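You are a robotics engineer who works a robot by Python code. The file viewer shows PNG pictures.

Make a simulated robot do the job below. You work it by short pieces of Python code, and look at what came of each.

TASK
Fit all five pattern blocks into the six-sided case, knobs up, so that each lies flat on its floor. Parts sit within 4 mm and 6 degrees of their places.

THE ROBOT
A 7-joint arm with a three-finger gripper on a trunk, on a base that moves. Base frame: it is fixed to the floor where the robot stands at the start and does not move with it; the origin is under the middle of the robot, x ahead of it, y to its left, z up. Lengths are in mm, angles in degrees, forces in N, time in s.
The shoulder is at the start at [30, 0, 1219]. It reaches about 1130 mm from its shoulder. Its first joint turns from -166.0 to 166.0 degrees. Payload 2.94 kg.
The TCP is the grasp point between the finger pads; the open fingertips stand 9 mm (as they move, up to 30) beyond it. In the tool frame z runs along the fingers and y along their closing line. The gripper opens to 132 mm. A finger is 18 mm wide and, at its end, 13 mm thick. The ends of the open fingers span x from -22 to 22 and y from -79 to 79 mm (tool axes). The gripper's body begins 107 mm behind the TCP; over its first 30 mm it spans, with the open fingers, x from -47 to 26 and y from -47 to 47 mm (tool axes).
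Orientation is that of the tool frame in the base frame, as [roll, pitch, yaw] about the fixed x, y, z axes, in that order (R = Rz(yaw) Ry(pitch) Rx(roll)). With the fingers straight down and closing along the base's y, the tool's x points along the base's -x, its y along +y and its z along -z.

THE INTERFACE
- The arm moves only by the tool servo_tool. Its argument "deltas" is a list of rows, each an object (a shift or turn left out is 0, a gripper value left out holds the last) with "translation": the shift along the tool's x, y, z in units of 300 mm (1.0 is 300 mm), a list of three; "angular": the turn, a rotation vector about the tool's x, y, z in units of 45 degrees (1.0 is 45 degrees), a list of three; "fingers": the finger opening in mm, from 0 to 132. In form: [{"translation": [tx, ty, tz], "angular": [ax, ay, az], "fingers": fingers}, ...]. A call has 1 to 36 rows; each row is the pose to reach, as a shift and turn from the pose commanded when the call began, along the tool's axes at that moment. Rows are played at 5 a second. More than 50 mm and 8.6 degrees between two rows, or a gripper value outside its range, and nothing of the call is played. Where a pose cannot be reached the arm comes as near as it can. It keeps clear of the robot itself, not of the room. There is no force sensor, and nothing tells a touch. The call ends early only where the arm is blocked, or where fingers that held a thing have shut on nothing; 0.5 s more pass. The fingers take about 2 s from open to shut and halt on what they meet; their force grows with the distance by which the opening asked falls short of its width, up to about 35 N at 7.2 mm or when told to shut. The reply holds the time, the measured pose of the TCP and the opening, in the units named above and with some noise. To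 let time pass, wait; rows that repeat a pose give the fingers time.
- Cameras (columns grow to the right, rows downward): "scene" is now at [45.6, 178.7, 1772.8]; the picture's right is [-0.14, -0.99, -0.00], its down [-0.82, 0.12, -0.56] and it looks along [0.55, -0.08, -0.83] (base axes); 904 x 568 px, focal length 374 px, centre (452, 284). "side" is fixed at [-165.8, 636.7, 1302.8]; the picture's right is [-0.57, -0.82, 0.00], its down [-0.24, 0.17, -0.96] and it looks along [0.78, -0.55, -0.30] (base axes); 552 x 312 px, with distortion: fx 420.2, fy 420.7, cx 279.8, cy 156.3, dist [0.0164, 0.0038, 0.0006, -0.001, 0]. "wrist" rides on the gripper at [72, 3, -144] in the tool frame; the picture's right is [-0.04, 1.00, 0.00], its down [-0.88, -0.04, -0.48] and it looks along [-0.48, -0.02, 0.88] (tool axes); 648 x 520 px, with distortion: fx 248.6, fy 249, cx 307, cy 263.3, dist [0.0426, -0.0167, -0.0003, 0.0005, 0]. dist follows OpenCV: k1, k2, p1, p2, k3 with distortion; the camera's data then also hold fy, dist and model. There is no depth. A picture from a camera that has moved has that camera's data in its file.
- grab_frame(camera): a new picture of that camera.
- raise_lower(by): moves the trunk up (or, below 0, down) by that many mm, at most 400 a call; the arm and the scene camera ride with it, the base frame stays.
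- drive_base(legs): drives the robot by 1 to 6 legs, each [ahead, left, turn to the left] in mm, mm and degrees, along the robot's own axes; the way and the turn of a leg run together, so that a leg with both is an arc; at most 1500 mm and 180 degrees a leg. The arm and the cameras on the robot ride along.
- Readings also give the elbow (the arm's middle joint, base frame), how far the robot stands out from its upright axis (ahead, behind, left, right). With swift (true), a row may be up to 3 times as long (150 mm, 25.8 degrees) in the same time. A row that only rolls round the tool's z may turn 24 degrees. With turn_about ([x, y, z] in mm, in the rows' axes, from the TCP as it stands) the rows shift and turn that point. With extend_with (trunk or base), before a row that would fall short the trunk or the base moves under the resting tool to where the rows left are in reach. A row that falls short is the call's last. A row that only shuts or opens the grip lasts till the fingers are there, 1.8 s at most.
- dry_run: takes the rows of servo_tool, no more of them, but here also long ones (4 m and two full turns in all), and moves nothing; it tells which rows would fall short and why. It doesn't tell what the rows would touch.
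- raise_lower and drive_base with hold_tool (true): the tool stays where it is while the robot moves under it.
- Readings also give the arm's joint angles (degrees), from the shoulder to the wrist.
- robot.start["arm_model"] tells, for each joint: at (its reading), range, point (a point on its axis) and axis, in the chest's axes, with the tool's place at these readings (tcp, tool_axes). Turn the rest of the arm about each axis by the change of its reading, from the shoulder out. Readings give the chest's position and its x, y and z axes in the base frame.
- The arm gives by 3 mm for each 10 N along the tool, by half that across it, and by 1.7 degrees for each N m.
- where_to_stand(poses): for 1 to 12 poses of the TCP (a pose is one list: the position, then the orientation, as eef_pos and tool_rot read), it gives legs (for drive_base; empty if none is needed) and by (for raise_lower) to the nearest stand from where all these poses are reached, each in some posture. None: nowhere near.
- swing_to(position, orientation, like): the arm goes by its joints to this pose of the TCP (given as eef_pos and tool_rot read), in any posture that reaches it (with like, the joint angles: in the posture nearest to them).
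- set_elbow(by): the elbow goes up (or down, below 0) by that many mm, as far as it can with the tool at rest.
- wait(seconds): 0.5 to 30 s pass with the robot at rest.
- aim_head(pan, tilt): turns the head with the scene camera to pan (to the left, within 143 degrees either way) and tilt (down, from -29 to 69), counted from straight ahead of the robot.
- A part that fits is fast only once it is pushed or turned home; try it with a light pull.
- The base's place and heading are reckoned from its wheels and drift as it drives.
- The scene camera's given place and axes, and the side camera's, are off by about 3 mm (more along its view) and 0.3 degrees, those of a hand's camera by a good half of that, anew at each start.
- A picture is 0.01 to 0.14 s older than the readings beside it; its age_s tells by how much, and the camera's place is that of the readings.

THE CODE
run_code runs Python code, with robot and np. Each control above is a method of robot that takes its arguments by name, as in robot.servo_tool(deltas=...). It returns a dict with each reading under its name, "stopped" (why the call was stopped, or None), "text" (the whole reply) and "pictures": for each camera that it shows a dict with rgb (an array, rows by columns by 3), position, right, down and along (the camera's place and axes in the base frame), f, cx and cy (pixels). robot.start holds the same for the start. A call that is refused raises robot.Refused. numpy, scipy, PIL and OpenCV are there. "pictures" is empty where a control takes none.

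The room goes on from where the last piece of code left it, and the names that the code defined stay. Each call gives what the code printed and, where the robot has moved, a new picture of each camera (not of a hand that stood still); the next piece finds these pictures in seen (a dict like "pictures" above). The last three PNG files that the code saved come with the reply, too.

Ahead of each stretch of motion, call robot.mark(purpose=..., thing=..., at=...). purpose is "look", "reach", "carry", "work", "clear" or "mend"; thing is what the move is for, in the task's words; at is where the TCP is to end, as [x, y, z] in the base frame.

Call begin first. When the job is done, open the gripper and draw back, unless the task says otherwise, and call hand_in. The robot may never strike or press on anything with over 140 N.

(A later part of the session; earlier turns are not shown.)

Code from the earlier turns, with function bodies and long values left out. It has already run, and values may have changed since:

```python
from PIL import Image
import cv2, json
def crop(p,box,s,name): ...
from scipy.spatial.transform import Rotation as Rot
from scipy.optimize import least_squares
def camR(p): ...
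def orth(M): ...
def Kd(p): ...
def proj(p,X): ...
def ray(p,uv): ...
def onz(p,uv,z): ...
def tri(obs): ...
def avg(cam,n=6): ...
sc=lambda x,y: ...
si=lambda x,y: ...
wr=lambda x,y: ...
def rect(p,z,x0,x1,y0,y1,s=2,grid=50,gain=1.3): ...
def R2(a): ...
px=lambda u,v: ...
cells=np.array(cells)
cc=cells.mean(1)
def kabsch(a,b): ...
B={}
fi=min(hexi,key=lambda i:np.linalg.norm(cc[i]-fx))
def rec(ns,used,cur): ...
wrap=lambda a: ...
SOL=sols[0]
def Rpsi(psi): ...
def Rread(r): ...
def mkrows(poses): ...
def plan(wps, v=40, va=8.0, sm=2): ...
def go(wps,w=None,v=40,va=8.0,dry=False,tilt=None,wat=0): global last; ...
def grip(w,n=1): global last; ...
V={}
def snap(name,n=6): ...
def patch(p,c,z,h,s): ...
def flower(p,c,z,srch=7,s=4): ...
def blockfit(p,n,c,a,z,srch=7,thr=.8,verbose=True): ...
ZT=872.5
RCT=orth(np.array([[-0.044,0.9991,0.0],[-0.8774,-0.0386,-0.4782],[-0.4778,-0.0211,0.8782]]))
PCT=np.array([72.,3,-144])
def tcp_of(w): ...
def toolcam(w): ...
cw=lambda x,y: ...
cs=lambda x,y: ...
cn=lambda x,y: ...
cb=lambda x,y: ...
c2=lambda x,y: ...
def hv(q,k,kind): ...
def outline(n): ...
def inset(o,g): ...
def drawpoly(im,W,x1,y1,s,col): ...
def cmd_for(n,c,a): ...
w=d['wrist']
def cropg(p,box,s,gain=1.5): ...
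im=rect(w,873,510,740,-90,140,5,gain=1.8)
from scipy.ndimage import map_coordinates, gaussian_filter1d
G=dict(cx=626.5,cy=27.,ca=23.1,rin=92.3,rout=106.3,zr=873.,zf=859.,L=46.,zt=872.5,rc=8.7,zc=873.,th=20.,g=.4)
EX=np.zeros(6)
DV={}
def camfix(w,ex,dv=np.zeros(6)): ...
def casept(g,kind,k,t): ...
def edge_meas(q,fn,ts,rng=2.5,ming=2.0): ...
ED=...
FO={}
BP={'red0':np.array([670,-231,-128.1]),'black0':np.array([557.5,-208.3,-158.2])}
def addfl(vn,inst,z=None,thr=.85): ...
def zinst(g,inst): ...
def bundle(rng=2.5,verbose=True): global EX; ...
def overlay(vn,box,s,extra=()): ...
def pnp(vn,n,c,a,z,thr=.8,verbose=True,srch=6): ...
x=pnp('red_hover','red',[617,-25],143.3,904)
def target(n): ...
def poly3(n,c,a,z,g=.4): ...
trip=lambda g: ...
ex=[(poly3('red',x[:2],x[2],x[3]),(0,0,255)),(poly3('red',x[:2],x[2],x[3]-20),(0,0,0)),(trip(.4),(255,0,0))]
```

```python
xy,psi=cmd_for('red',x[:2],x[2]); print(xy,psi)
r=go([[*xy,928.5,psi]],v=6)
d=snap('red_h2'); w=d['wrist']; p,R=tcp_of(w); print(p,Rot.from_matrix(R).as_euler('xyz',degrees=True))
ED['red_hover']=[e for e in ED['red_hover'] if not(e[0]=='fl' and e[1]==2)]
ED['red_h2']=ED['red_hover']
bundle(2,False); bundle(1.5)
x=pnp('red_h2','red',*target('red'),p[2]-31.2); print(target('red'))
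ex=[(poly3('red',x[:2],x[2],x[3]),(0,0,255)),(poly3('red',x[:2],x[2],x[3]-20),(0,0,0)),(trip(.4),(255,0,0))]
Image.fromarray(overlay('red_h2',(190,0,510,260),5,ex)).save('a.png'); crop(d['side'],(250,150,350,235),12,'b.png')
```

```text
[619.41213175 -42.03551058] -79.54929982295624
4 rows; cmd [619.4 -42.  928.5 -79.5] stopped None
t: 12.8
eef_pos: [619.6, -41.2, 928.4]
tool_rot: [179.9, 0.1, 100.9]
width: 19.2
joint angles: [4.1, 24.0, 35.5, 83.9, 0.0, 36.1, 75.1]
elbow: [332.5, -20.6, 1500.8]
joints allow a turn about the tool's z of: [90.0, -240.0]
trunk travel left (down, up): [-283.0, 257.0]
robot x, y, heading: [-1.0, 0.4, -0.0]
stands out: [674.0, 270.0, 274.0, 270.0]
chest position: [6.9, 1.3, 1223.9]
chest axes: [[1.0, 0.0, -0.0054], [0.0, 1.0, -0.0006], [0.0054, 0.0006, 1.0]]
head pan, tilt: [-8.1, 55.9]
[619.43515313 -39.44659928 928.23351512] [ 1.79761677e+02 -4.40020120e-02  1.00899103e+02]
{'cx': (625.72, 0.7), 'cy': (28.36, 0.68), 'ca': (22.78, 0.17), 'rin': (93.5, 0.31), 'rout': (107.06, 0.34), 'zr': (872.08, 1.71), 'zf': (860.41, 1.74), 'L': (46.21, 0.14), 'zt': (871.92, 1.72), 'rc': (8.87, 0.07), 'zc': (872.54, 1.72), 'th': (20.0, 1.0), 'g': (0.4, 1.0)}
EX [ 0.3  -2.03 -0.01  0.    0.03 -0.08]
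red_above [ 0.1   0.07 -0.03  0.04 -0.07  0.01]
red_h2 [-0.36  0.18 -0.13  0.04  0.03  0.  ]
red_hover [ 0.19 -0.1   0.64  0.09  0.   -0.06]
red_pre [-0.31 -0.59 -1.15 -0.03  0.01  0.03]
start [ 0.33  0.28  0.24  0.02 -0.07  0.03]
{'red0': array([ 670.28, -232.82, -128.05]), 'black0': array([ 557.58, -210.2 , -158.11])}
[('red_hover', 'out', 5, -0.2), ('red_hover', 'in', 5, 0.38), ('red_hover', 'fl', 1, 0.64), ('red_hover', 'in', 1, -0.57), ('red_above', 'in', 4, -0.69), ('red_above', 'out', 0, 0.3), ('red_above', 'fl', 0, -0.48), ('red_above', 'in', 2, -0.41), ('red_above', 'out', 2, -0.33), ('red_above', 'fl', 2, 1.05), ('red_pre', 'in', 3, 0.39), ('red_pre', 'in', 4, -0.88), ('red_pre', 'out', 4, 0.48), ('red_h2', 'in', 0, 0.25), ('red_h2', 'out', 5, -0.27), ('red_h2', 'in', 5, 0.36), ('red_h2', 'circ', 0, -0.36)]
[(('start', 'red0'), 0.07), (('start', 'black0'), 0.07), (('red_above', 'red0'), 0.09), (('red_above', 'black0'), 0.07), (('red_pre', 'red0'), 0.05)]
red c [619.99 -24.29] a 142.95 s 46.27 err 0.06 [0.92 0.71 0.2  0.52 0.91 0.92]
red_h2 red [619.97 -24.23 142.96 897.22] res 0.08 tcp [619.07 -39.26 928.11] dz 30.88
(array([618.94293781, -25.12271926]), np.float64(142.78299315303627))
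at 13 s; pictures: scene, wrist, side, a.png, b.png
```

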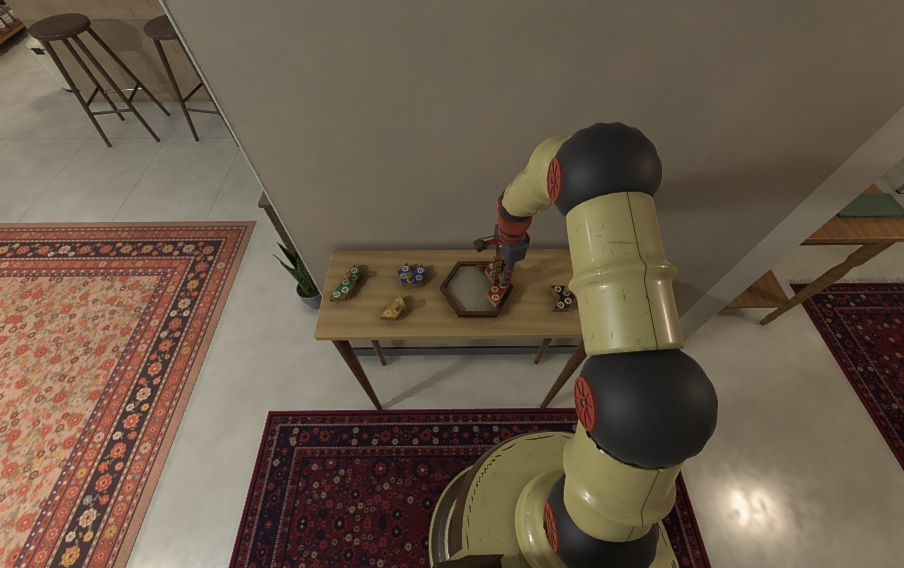

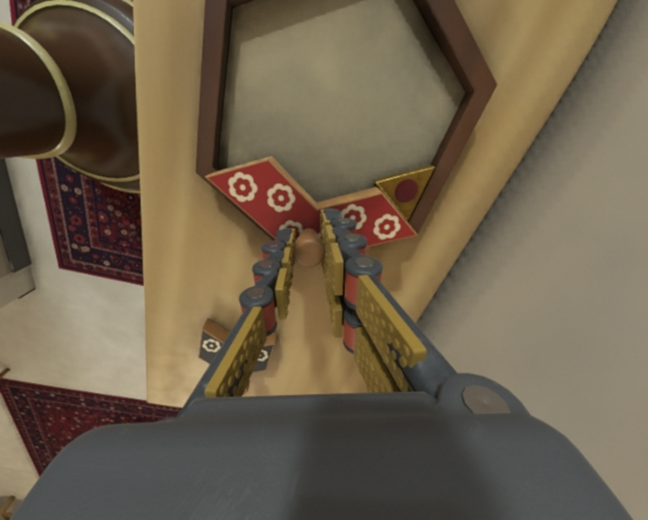

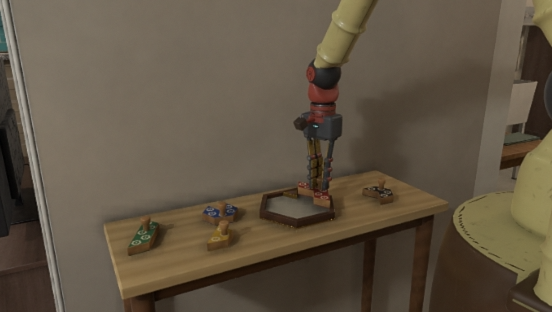

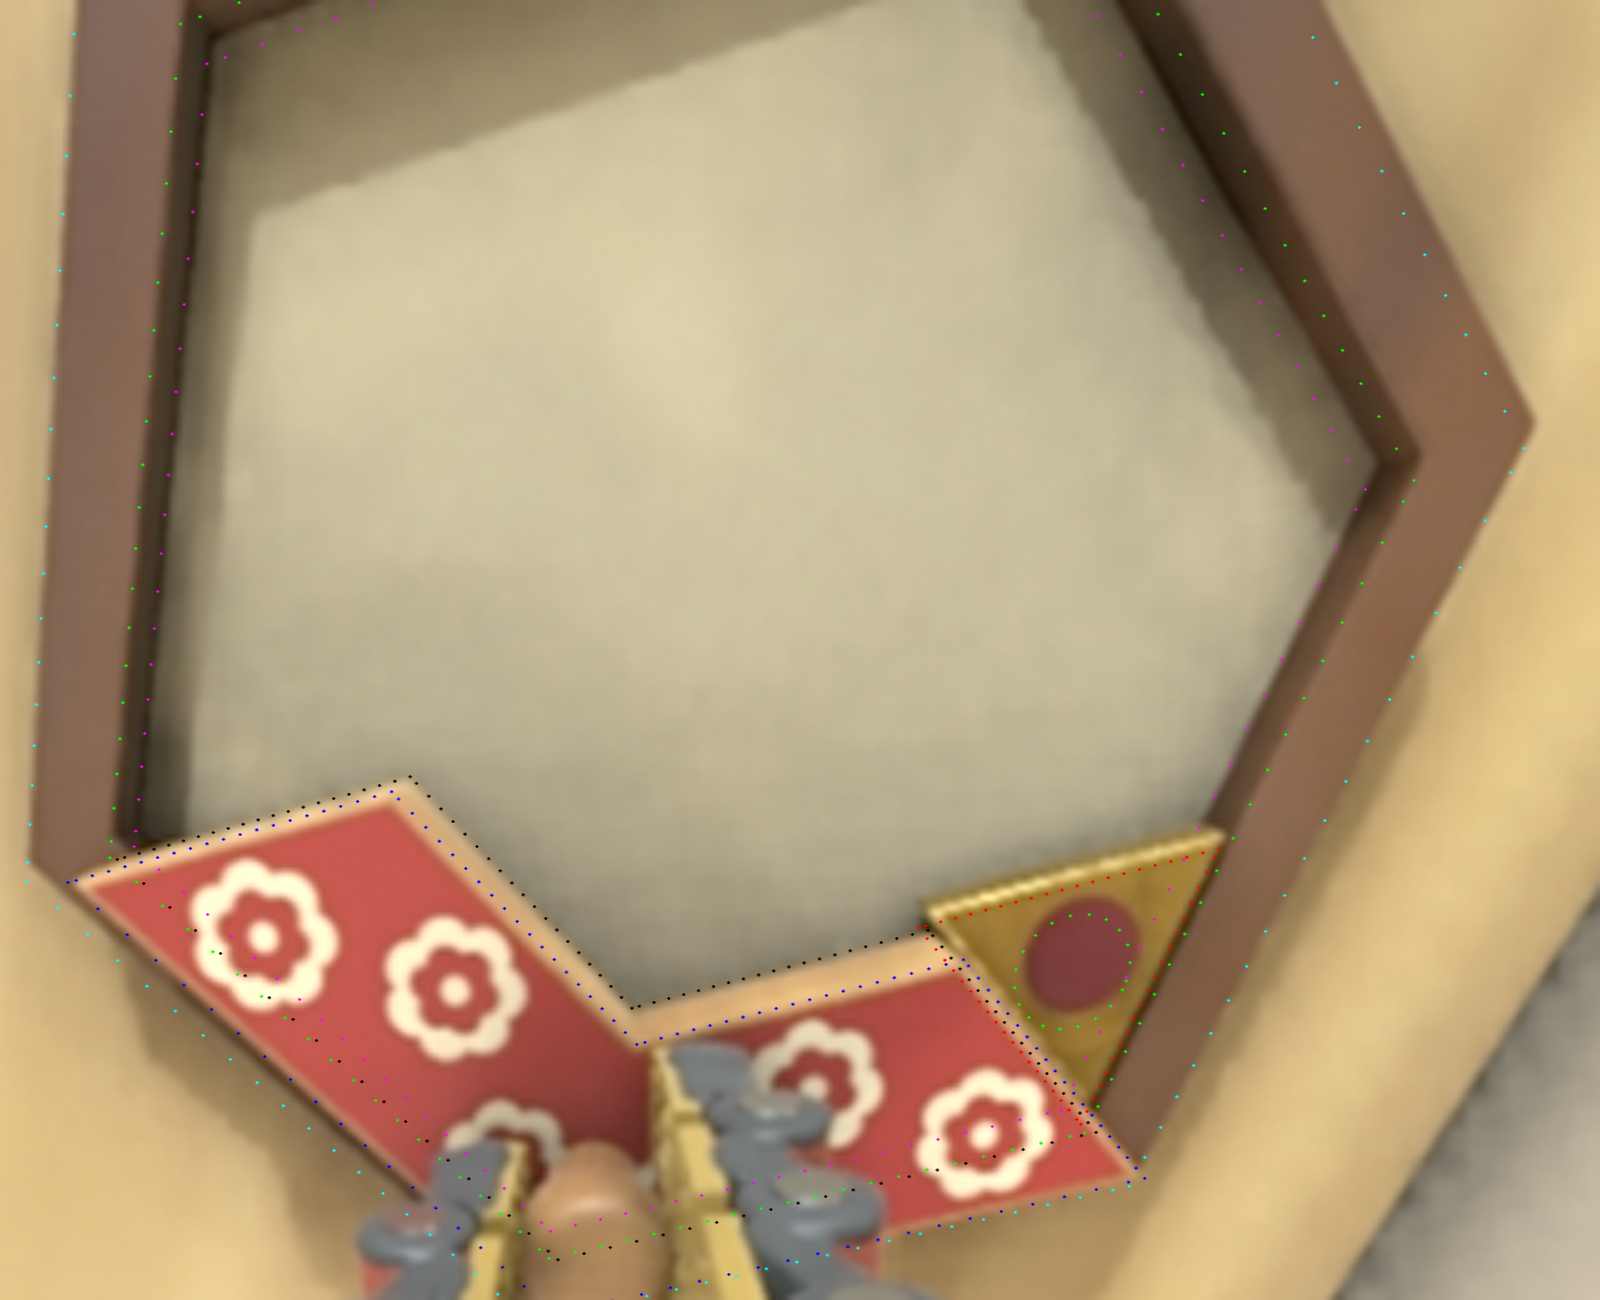

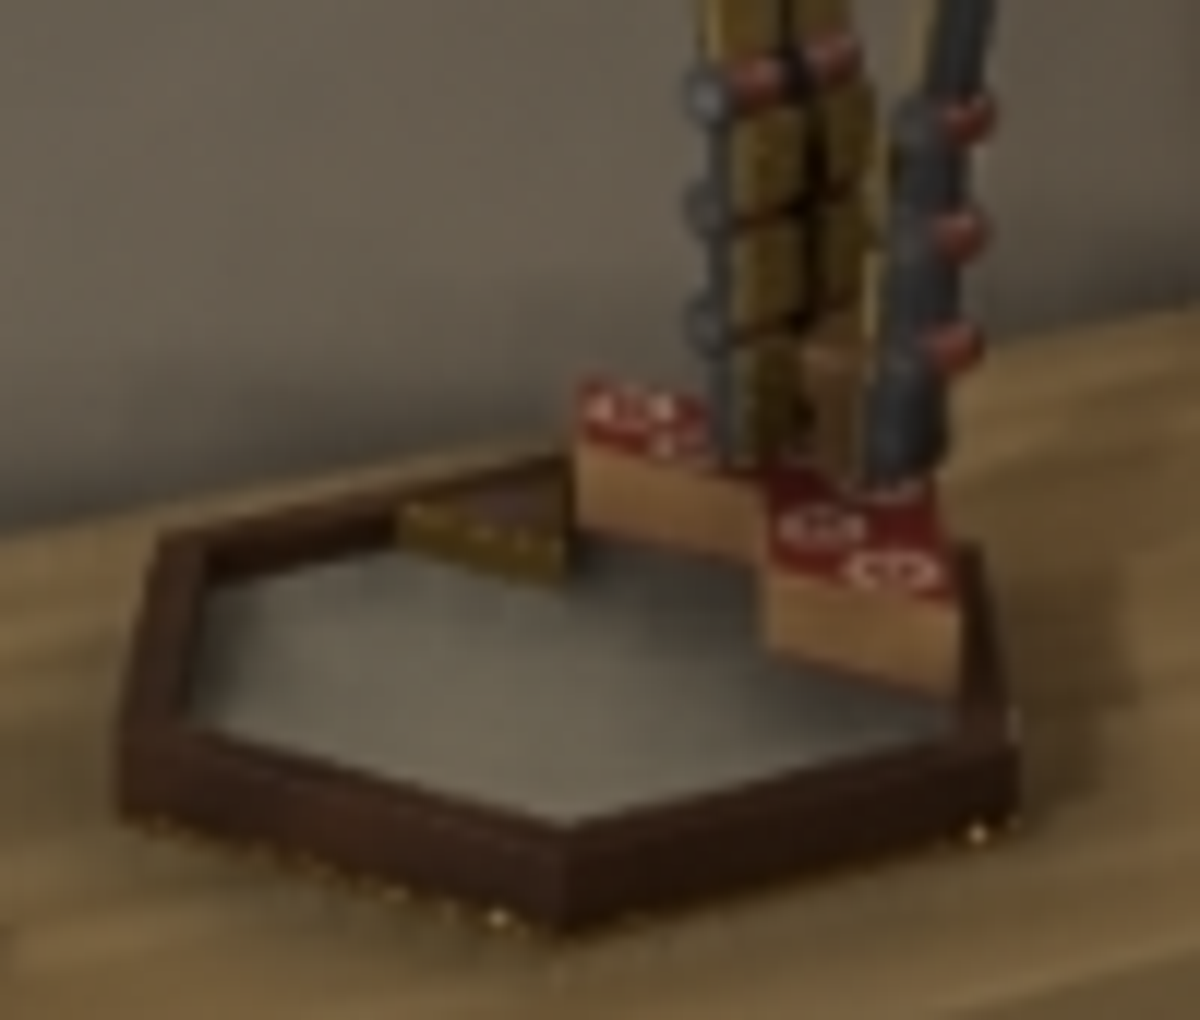

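```python
def prior_dv(vn):
    d=V[vn]; p,R=tcp_of(d['wrist'])
    pm=(p+np.array(d['r']['eef_pos'])+d['cmd']['p'])/3
    Rm=Rot.from_matrix([R,Rread(d['r'])]).mean().as_matrix()
    return np.r_[pm-p,Rot.from_matrix(Rm@R.T).as_rotvec(degrees=True)]
PS=np.r_[[1.]*3,[.1]*3]
def locate(vn,rngs=(6,4,2.5,1.5),verbose=True):
    pr=prior_dv(vn); dv=pr.copy()
    for rng in rngs:
        q=camfix(V[vn]['wrist'],EX,dv); M=[]
        for kind,k,a,b in ED.get(vn,[]):
            if rng>3 and kind in('in','fl'): continue
            m=edge_meas(q,lambda t:casept(G,kind,k,t),np.linspace(a,b,max(3,int(14*(b-a)))),rng)
            if len(m): M.append((kind,k,m))
        def res(x,parts=False):
            q=camfix(V[vn]['wrist'],EX,x)
            r=[np.sum((proj(q,casept(G,kind,k,m[:,0]))-m[:,1:3])*m[:,3:5],1)/.4 for kind,k,m in M]
            for (v_,inst),o in FO.items():
                if v_==vn:
                    mm=B[inst[:-1]]['T'].mean(1)[o['ok']]; X=BP[inst][:2]+mm@R2(BP[inst][2]).T*G['L']
                    r.append((proj(q,np.c_[X,np.full(len(X),zinst(G,inst))])-o['uv']).ravel()/.2)
            return r if parts else np.concatenate(r+[(x-pr)/PS])
        dv=least_squares(res,dv,loss='soft_l1').x
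    DV[vn]=dv
    if verbose: print('locate',vn,np.round(dv,2),[(kind,k,round(float(np.median(r_))*.4,2)) for (kind,k,m),r_ in zip(M,res(dv,True))])
def bundle(rng=1.5,verbose=True):
    global EX
    vs=[v for v in V if v in set(ED)|{k[0] for k in FO}]
    PR={v:prior_dv(v) for v in vs}
    for vn in vs: DV.setdefault(vn,PR[vn])
    M=[]
    for vn in ED:
        q=camfix(V[vn]['wrist'],EX,DV[vn])
        for kind,k,a,b in ED[vn]:
            m=edge_meas(q,lambda t:casept(G,kind,k,t),np.linspace(a,b,max(3,int(14*(b-a)))),rng)
            if len(m): M.append((vn,kind,k,m))
    gk=list(G); bk=list(BP)
    x0=np.r_[[G[k] for k in gk],EX,np.concatenate([DV[v] for v in vs]),np.concatenate([BP[b] for b in bk])]
    def un(x):
        g=dict(zip(gk,x)); i=len(gk); ex=x[i:i+6]; i+=6
        dv={v:x[i+6*j:i+6*j+6] for j,v in enumerate(vs)}; i+=6*len(vs)
        return g,ex,dv,{b:x[i+3*j:i+3*j+3] for j,b in enumerate(bk)}
    def res(x,parts=False):
        g,ex,dv,bp=un(x); Q={v:camfix(V[v]['wrist'],ex,dv[v]) for v in vs}; r=[]
        for vn,kind,k,m in M: r.append(np.sum((proj(Q[vn],casept(g,kind,k,m[:,0]))-m[:,1:3])*m[:,3:5],1)/.6)
        for (vn,inst),o in FO.items():
            mm=B[inst[:-1]]['T'].mean(1)[o['ok']]; X=bp[inst][:2]+mm@R2(bp[inst][2]).T*g['L']
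            r.append((proj(Q[vn],np.c_[X,np.full(len(X),zinst(g,inst))])-o['uv']).ravel()/.1)
        if parts: return r
        r.append(ex/np.r_[[1.5]*3,[.2]*3])
        for v in vs: r.append((dv[v]-PR[v])/PS)
        r.append([(g['th']-20)/2,(g['g']-.4)/1]); r.append((x-x0)[-3*len(bk):]/50)
        return np.concatenate(r)
    f=least_squares(res,x0,loss='soft_l1',x_scale='jac',max_nfev=12)
    g,EX,dv,bp=un(f.x); G.update(g); DV.update(dv); BP.update(bp)
    if verbose:
        print({k:round(float(G[k]),2) for k in gk}); print('EX',np.round(EX,2))
        for v in vs:
            q=camfix(V[v]['wrist'],EX,DV[v]); print(v,'dv',np.round(DV[v],2),'tcp-cmd',np.round(q['tcp']-V[v]['cmd']['p'],2),np.round(Rot.from_matrix(q['Rt']@Rpsi(V[v]['cmd']['psi']).T).as_rotvec(degrees=True),2))
        print({b:np.round(BP[b],2) for b in BP})
        rr=res(f.x,True)
        print([(vn,kind,k,round(float(np.median(r_))*.6,2)) for (vn,kind,k,m),r_ in zip(M,rr) if abs(np.median(r_))>.6])
        print([(k,round(float(np.abs(r_).max())*.1,2)) for k,r_ in zip(FO,rr[len(M):]) if np.abs(r_).max()>1.5])
for vn in('red_pre','red_hover','red_h2'): locate(vn)
bundle(2,False); bundle()
x=pnp('red_hover','red',*target('red'),905.5)
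x=pnp('red_h2','red',*target('red'),p[2]-31.2); print(target('red'))
ex=[(poly3('red',x[:2],x[2],x[3],.75),(0,0,255)),(poly3('red',x[:2],x[2],x[3]-20,.75),(0,0,0)),(trip(.75),(255,0,0))]
Image.fromarray(overlay('red_h2',(190,0,510,260),5,ex)).save('a.png'); Image.fromarray(overlay('red_pre',(510,70,648,330),5,ex[2:])).save('b.png')
```

```text
locate red_pre [-0.28 -0.65 -1.28  0.01  0.02  0.04] [('in', 3, 0.36), ('in', 4, -0.93), ('out', 3, 0.03), ('out', 4, 0.43), ('out', 5, -0.04), ('circ', 0, 0.02)]
locate red_hover [ 0.23 -0.09  0.69  0.07  0.02 -0.06] [('out', 0, -0.15), ('in', 0, 0.11), ('fl', 0, 0.13), ('out', 5, -0.22), ('in', 5, 0.37), ('fl', 5, 0.13), ('out', 2, -0.08), ('in', 2, 0.04), ('fl', 1, 0.63), ('in', 1, -0.59), ('circ', 0, -0.03)]
locate red_h2 [-0.81 -2.43 -0.28  0.12  0.06 -0.1 ] [('out', 0, -0.09), ('in', 0, -0.01), ('fl', 0, 0.1), ('out', 5, -0.19), ('in', 5, 0.37), ('fl', 5, 0.11), ('out', 2, -0.09), ('in', 2, 0.03), ('fl', 1, 0.88), ('circ', 0, -0.07)]
{'cx': 627.08, 'cy': 28.05, 'ca': 22.74, 'rin': 93.15, 'rout': 106.65, 'zr': 872.81, 'zf': 861.1, 'L': 46.07, 'zt': 872.4, 'rc': 8.84, 'zc': 873.26, 'th': 20.0, 'g': 0.4}
EX [-0.42 -1.29 -0.   -0.    0.08 -0.01]
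start dv [ 1.97  0.95  0.18 -0.03 -0.02  0.04] tcp-cmd [-0.54  0.32  0.12] [0.04 0.18 0.03]
red_above dv [ 0.86 -0.03 -0.42  0.07 -0.06  0.01] tcp-cmd [ 0.39 -0.33  2.08] [-0.01 -0.08  0.13]
red_pre dv [ 0.3  -0.62 -1.09 -0.01 -0.    0.01] tcp-cmd [-0.24 -0.44 -0.39] [0.09 0.02 0.15]
red_hover dv [ 0.87  0.1   0.79 -0.03  0.01 -0.03] tcp-cmd [-0.79  2.03 -1.85] [ 0.19 -0.17  0.23]
red_h2 dv [-0.14 -2.18 -0.08 -0.03  0.06 -0.06] tcp-cmd [-0.12  0.41 -0.34] [ 0.06 -0.16  0.38]
{'red0': array([ 671.15, -232.13, -128.13]), 'black0': array([ 558.86, -209.44, -158.19])}
[('red_hover', 'fl', 1, 0.59), ('red_hover', 'in', 1, -0.58), ('red_above', 'in', 4, -0.68), ('red_above', 'fl', 0, -0.54), ('red_above', 'in', 2, -0.45), ('red_above', 'out', 2, -0.39), ('red_above', 'fl', 2, 0.95), ('red_pre', 'in', 3, 0.52), ('red_pre', 'in', 4, -0.84), ('red_pre', 'out', 4, 0.49), ('red_h2', 'in', 5, 0.39), ('red_h2', 'fl', 1, 0.83)]
[]
red c [616.71 -25.29] a 143.29 s 46.14 err 0.05 [0.93 0.71 0.   0.52 0.92 0.92]
red_hover red [616.69 -25.22 143.29 905.73] res 0.07 tcp [615.19 -40.03 936.15] dz 30.42
red c [620.96 -27.1 ] a 142.82 s 46.25 err 0.05 [0.93 0.71 0.2  0.52 0.91 0.92]
red_h2 red [620.91 -26.89 142.83 897.68] res 0.08 tcp [619.29 -41.63 928.16] dz 30.47
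(array([620.2913607 , -25.27769326]), np.float64(142.74399635214803))
at 13 s; pictures: a.png, b.png
```

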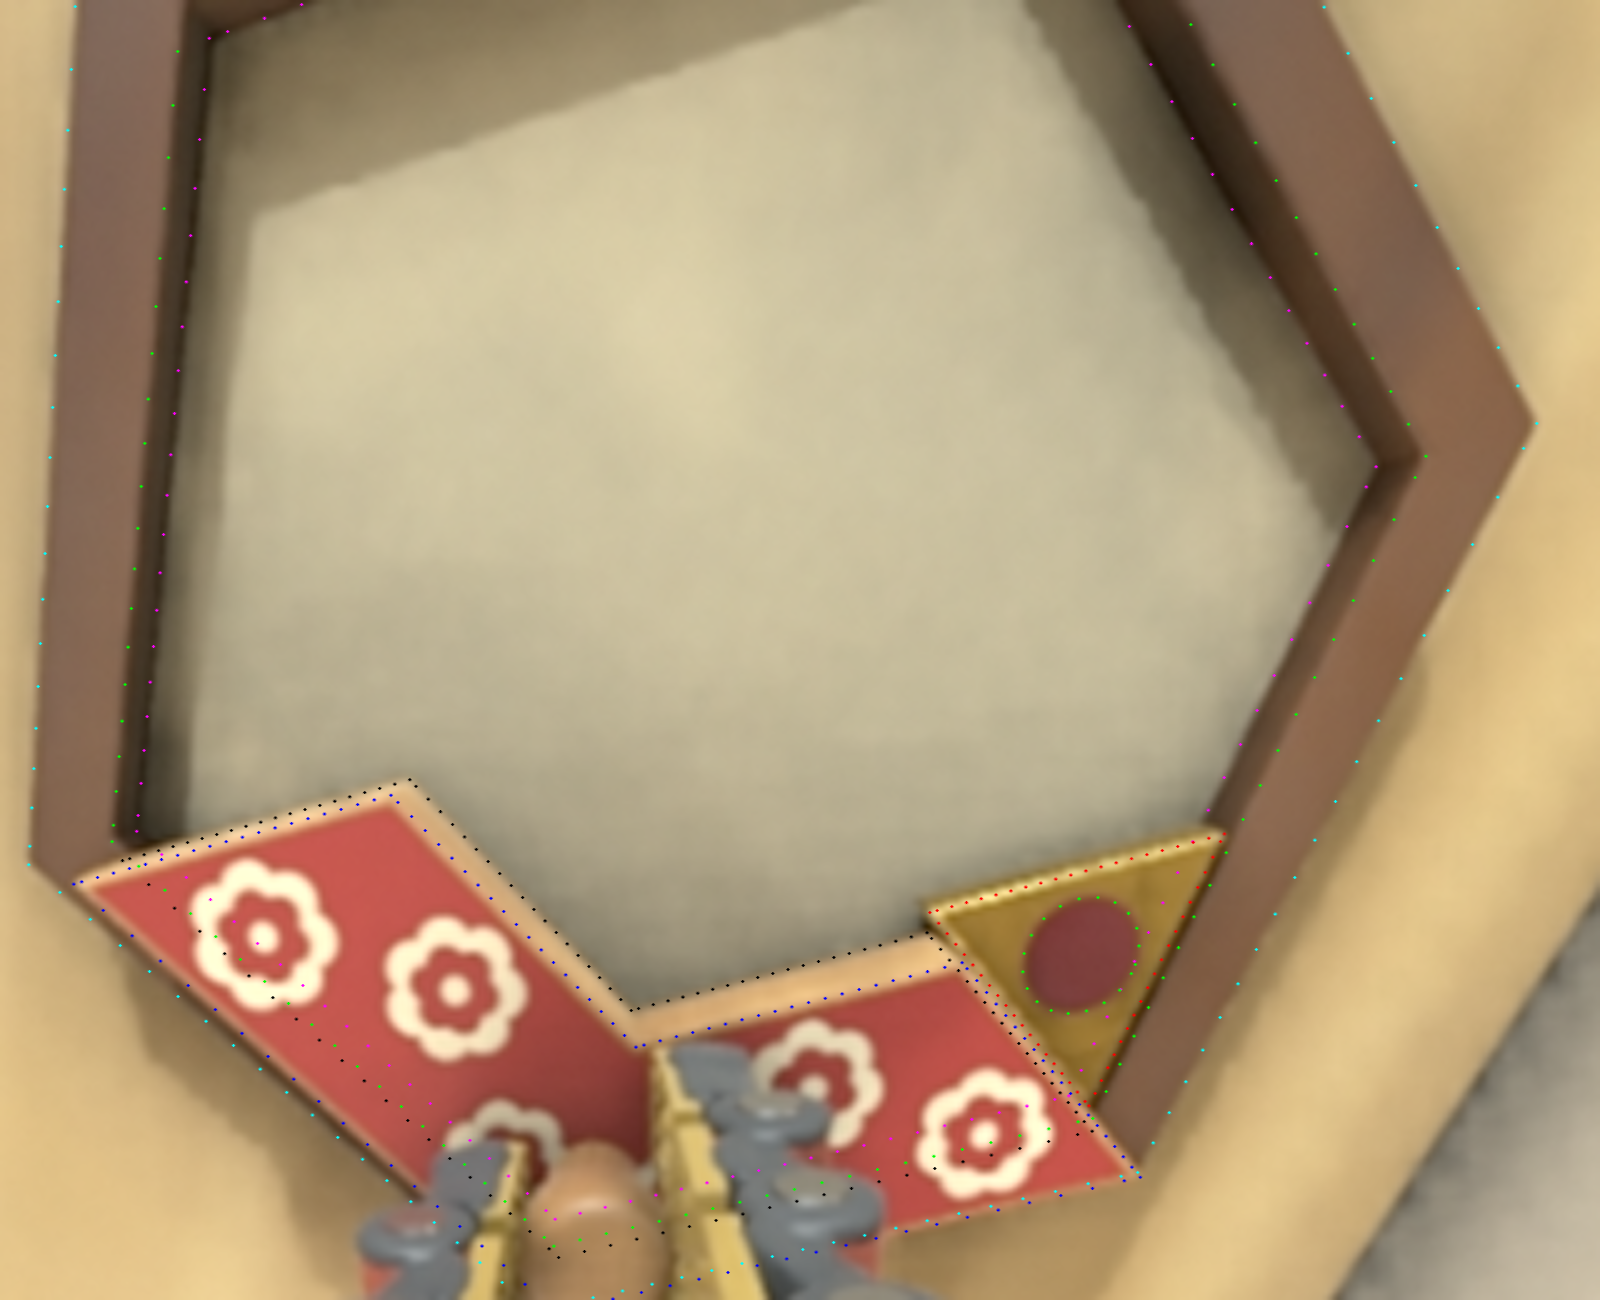

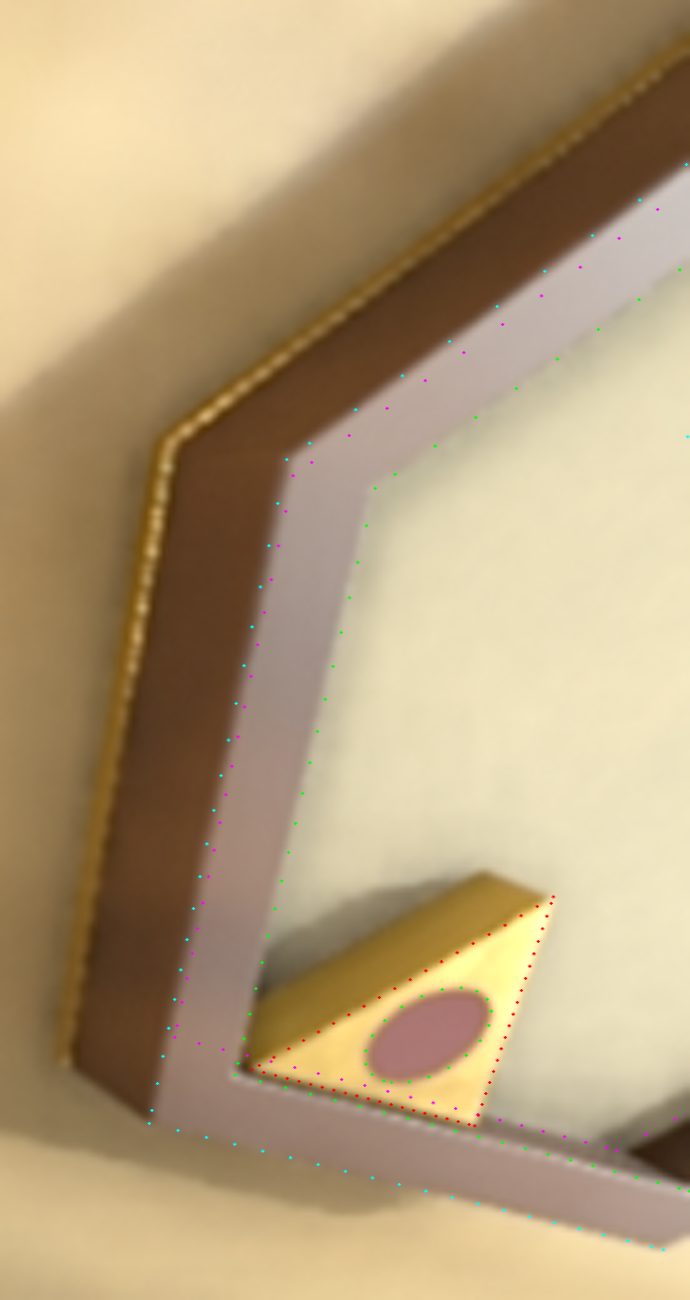

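```python
xy,psi=cmd_for('red',x[:2],x[2]); print(xy,psi)
r=go([[*xy,927,psi],[*xy,919,psi]],v=2.5)
d=snap('red_h3'); w=d['wrist']; p,R=tcp_of(w)
ED['red_h3']=[('out',0,.05,.5),('in',0,.05,.55),('fl',0,.05,.6),('out',5,.1,.95),('in',5,.55,.95),('fl',5,.55,.95),('out',2,.15,.95),('in',2,.15,.9),('out',3,.03,.5),('circ',0,0,.93)]
locate('red_h3')
x=pnp('red_h3','red',*target('red'),919-30.8); print(target('red'))
ex=[(poly3('red',x[:2],x[2],x[3],.75),(0,0,255)),(poly3('red',x[:2],x[2],x[3]-20,.75),(0,0,0)),(trip(.75),(255,0,0))]
Image.fromarray(overlay('red_h3',(180,0,510,260),5,ex)).save('a.png'); crop(d['side'],(250,150,350,235),12,'b.png')
```

```text
[618.77660391 -40.42216345] -79.63149689838008
7 rows; cmd [618.8 -40.4 919.  -79.6] stopped None
t: 14.6
eef_pos: [619.5, -40.3, 917.8]
tool_rot: [179.9, 0.1, 100.3]
width: 19.2
joint angles: [4.0, 24.7, 35.9, 83.7, 0.0, 35.3, 75.8]
elbow: [341.0, -19.6, 1497.4]
joints allow a turn about the tool's z of: [90.0, -240.0]
trunk travel left (down, up): [-283.0, 257.0]
robot x, y, heading: [-1.0, 0.4, -0.0]
stands out: [673.0, 270.0, 274.0, 270.0]
chest position: [6.9, 1.2, 1223.9]
chest axes: [[1.0, 0.0, -0.0054], [0.0, 1.0, -0.0006], [0.0054, 0.0006, 1.0]]
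head pan, tilt: [-8.1, 55.9]
locate red_h3 [ 0.89 -0.88 -0.84  0.03  0.02  0.08] [('out', 0, -0.08), ('in', 0, 0.36), ('fl', 0, 0.17), ('out', 5, -0.23), ('in', 5, 0.3), ('fl', 5, 0.04), ('out', 2, -0.12), ('in', 2, 0.01), ('out', 3, 0.12), ('circ', 0, -0.06)]
red c [620.24 -25.27] a 142.36 s 45.99 err 0.04 [0.93 0.71 0.2  0.53 0.92 0.92]
red_h3 red [620.26 -25.37 142.36 887.89] res 0.06 tcp [618.57 -40.12 918.36] dz 30.47
(array([620.2913607 , -25.27769326]), np.float64(142.74399635214803))
at 15 s; pictures: scene, wrist, side, a.png, b.png
```

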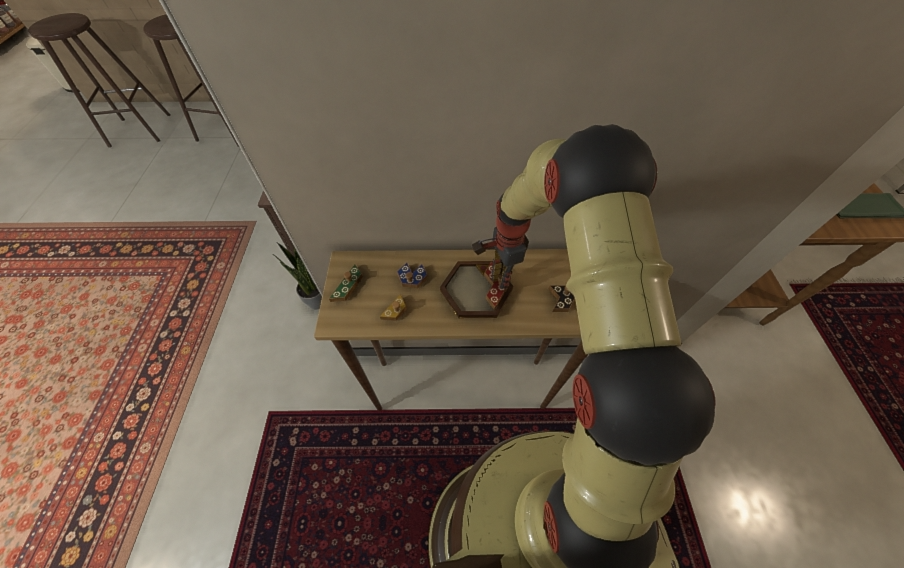

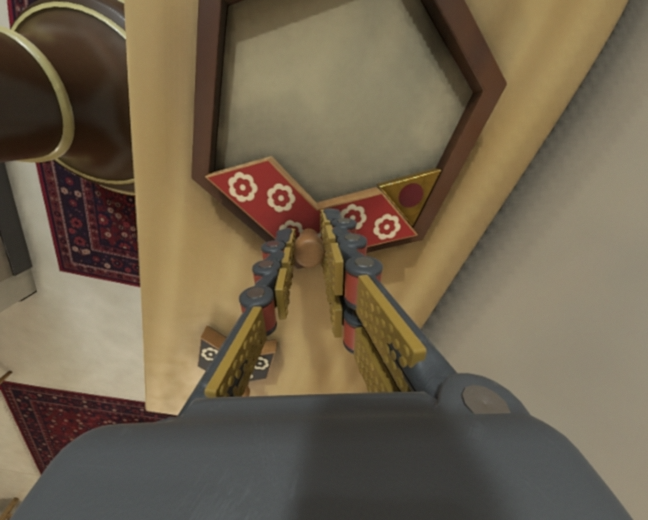

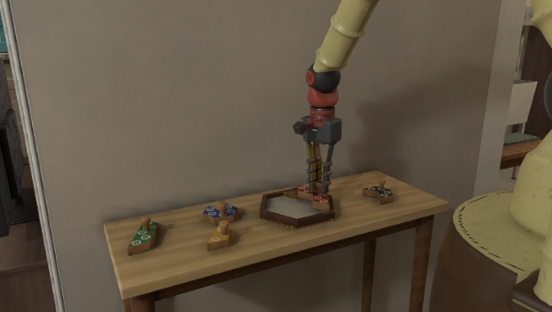

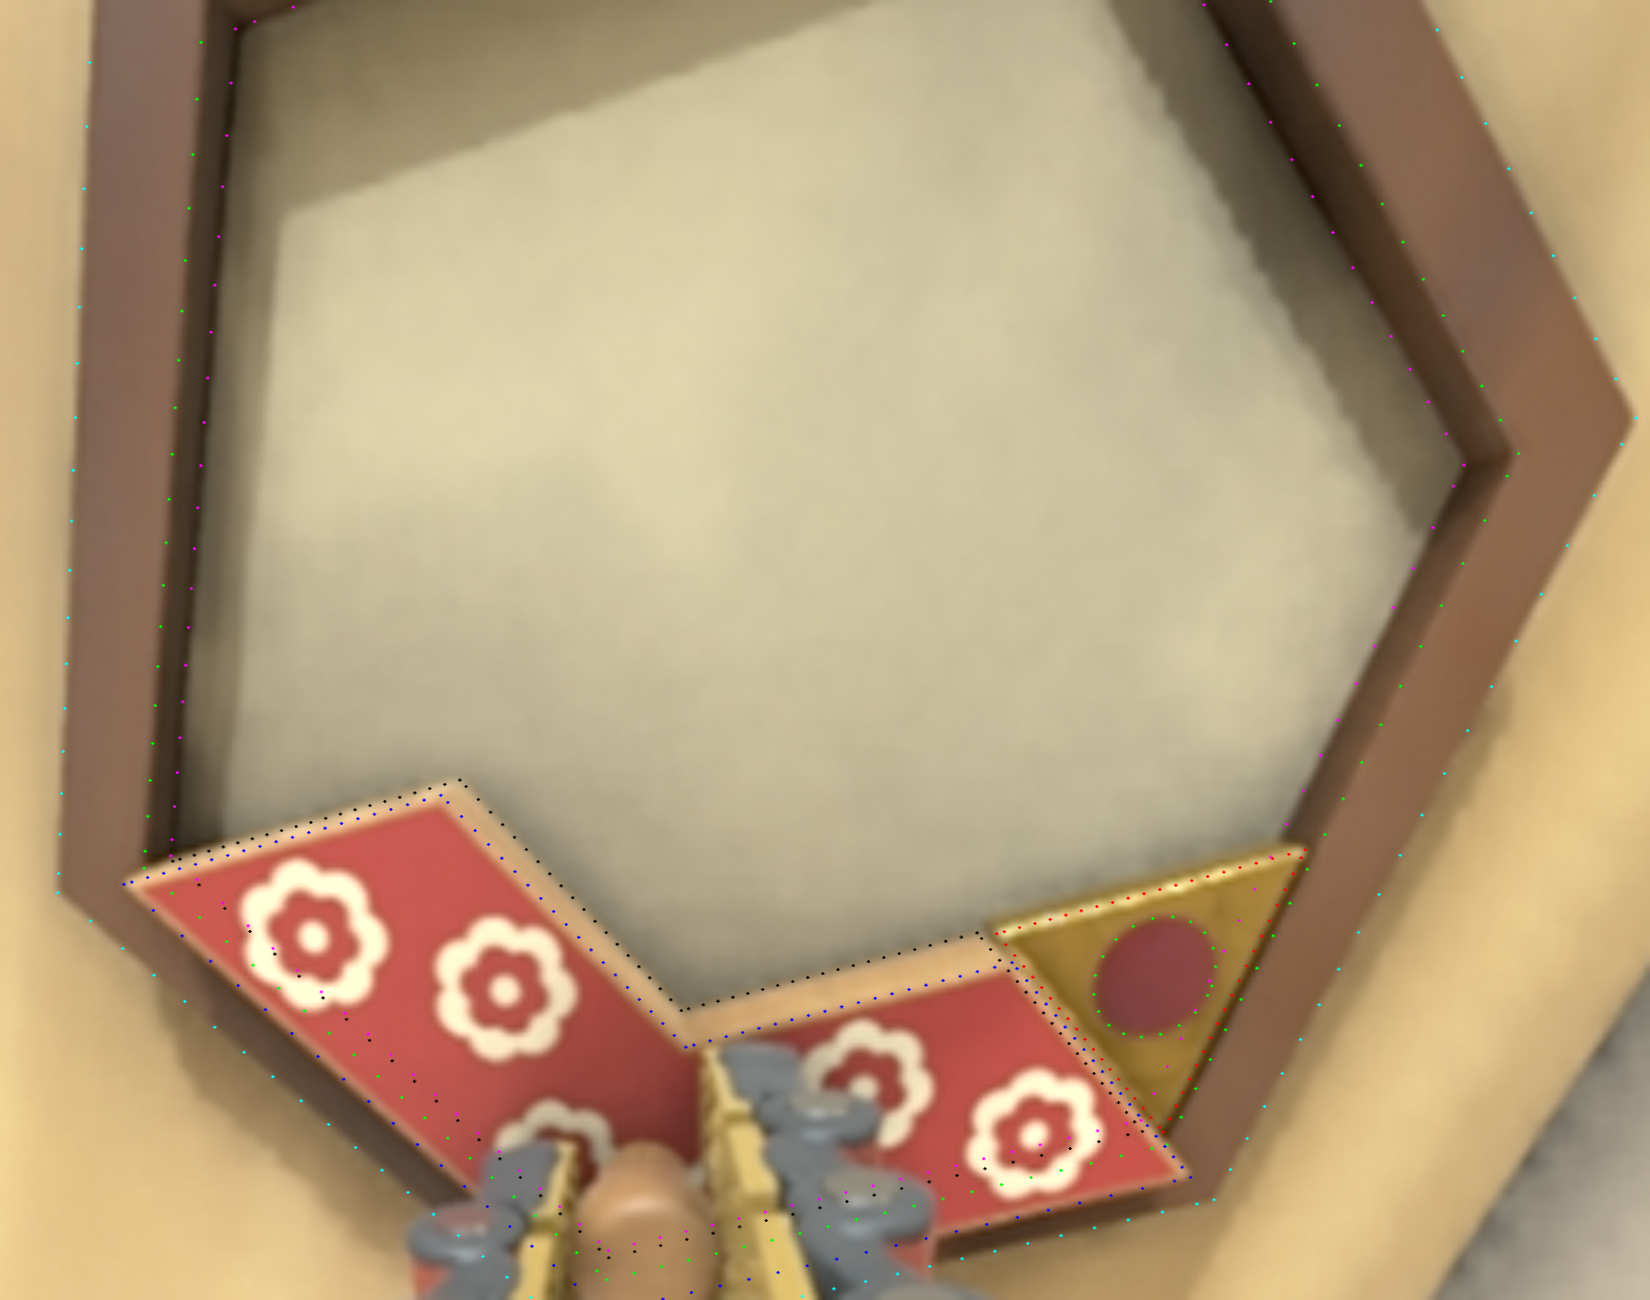

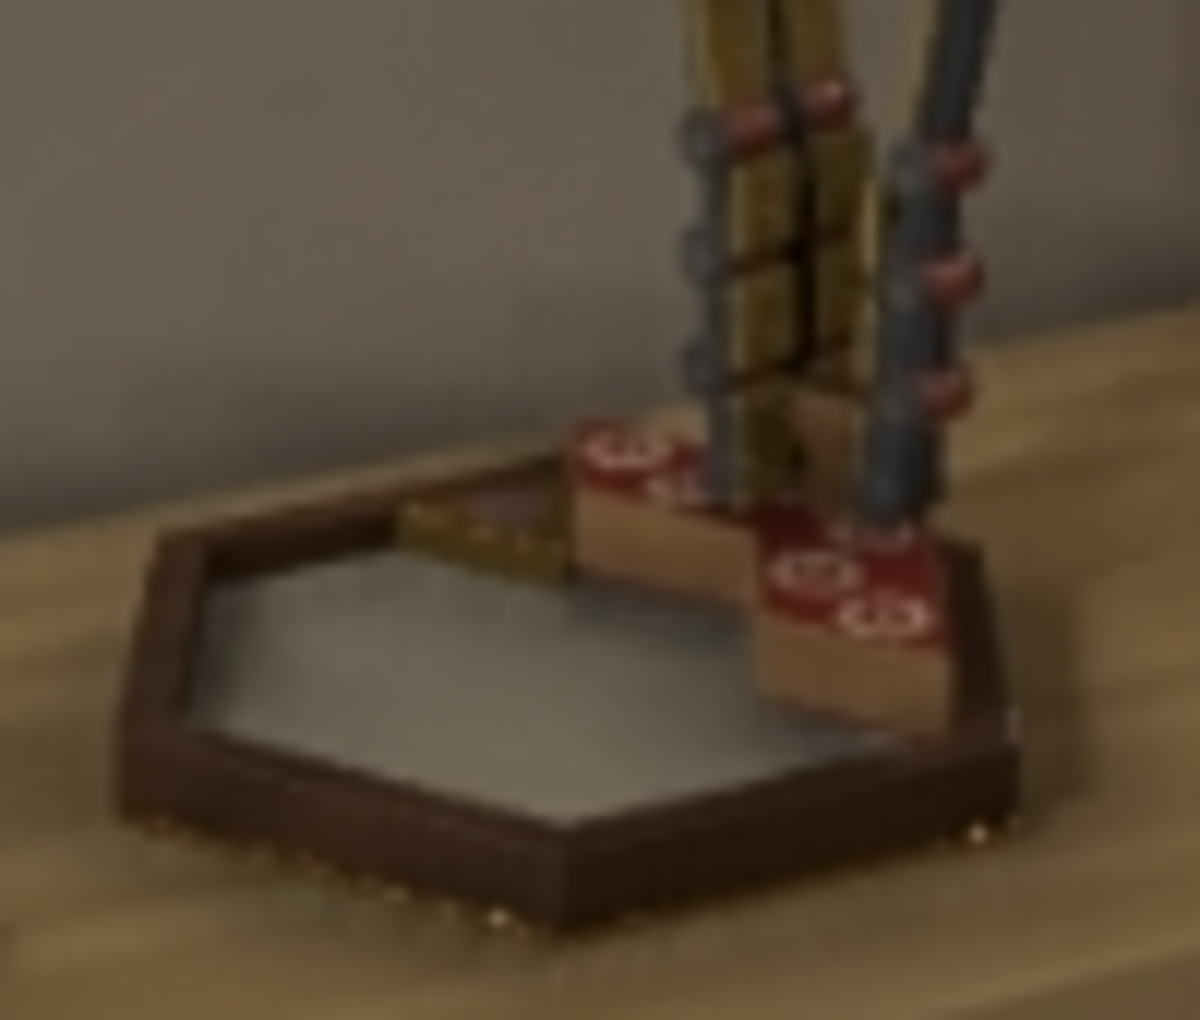

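```python
r=go([[xy[0]-.05,xy[1]-.4,910.5,psi+.2]],v=4)
d=snap('red_h4'); ED['red_h4']=ED['red_h3']; locate('red_h4')
x=pnp('red_h4','red',*target('red'),911-30.8); print(target('red'))
crop(d['side'],(250,150,350,235),12,'b.png')
KN={'red':(B['red']['T'].mean(1)[2]+B['red']['T'].mean(1)[3])/2*46,'black':B['black']['T'].mean(1)[1]*46,'blue':B['blue']['T'].mean(1)[2]*46,'yellow':B['yellow']['T'].mean(1)[1]*46,'green':(B['green']['T'].mean(1)[1]+B['green']['T'].mean(1)[2])/2*46}
for n in KN: c,a=target(n); print(n,'knob now',np.round(B[n]['c']+R2(B[n]['a'])@KN[n],1),'final',np.round(c+R2(a)@KN[n],1),'turn',wrap(a-B[n]['a']))
```

```text
5 rows; cmd [618.7 -40.8 910.5 -79.4] stopped None
t: 15.6
eef_pos: [621.5, -39.5, 912.8]
tool_rot: [179.9, 0.1, 100.3]
width: 19.2
joint angles: [3.9, 25.4, 36.0, 83.2, -0.1, 35.0, 75.9]
elbow: [340.4, -22.6, 1492.8]
joints allow a turn about the tool's z of: [90.0, -240.0]
trunk travel left (down, up): [-283.0, 257.0]
robot x, y, heading: [-1.0, 0.4, -0.0]
stands out: [675.0, 270.0, 274.0, 270.0]
chest position: [6.2, 0.1, 1224.3]
chest axes: [[1.0, 0.0, -0.0049], [0.0, 1.0, -0.0006], [0.0049, 0.0006, 1.0]]
head pan, tilt: [-8.1, 55.9]
locate red_h4 [ 0.37 -0.5  -0.84  0.17 -0.02  0.05] [('out', 0, -0.01), ('in', 0, 0.27), ('fl', 0, 0.11), ('out', 5, -0.2), ('in', 5, 0.41), ('fl', 5, 0.04), ('out', 2, -0.05), ('in', 2, -0.03), ('out', 3, 0.16), ('circ', 0, -0.03)]
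red c [621.88 -25.85] a 142.36 s 46.64 err 0.04 [0.92 0.71 0.2  0.53 0.91 0.91]
red_h4 red [621.71 -25.18 142.37 882.29] res 0.06 tcp [620.03 -40.01 912.73] dz 30.44
(array([620.2913607 , -25.27769326]), np.float64(142.74399635214803))
red knob now [ 685.2 -232.9] final [618.4 -40.5] turn -89.1640762431573
black knob now [ 567.5 -222.3] final [685.7  67. ] turn 120.89742839852113
blue knob now [680.6 216. ] final [653.4  24.7] turn -170.58597827544924
yellow knob now [587.7 258.8] final [574.3  34.8] turn -113.19276427792721
green knob now [706.7 391.1] final [593.3  78.8] turn -124.84741303223333
at 16 s; pictures: scene, wrist, side, b.png
```

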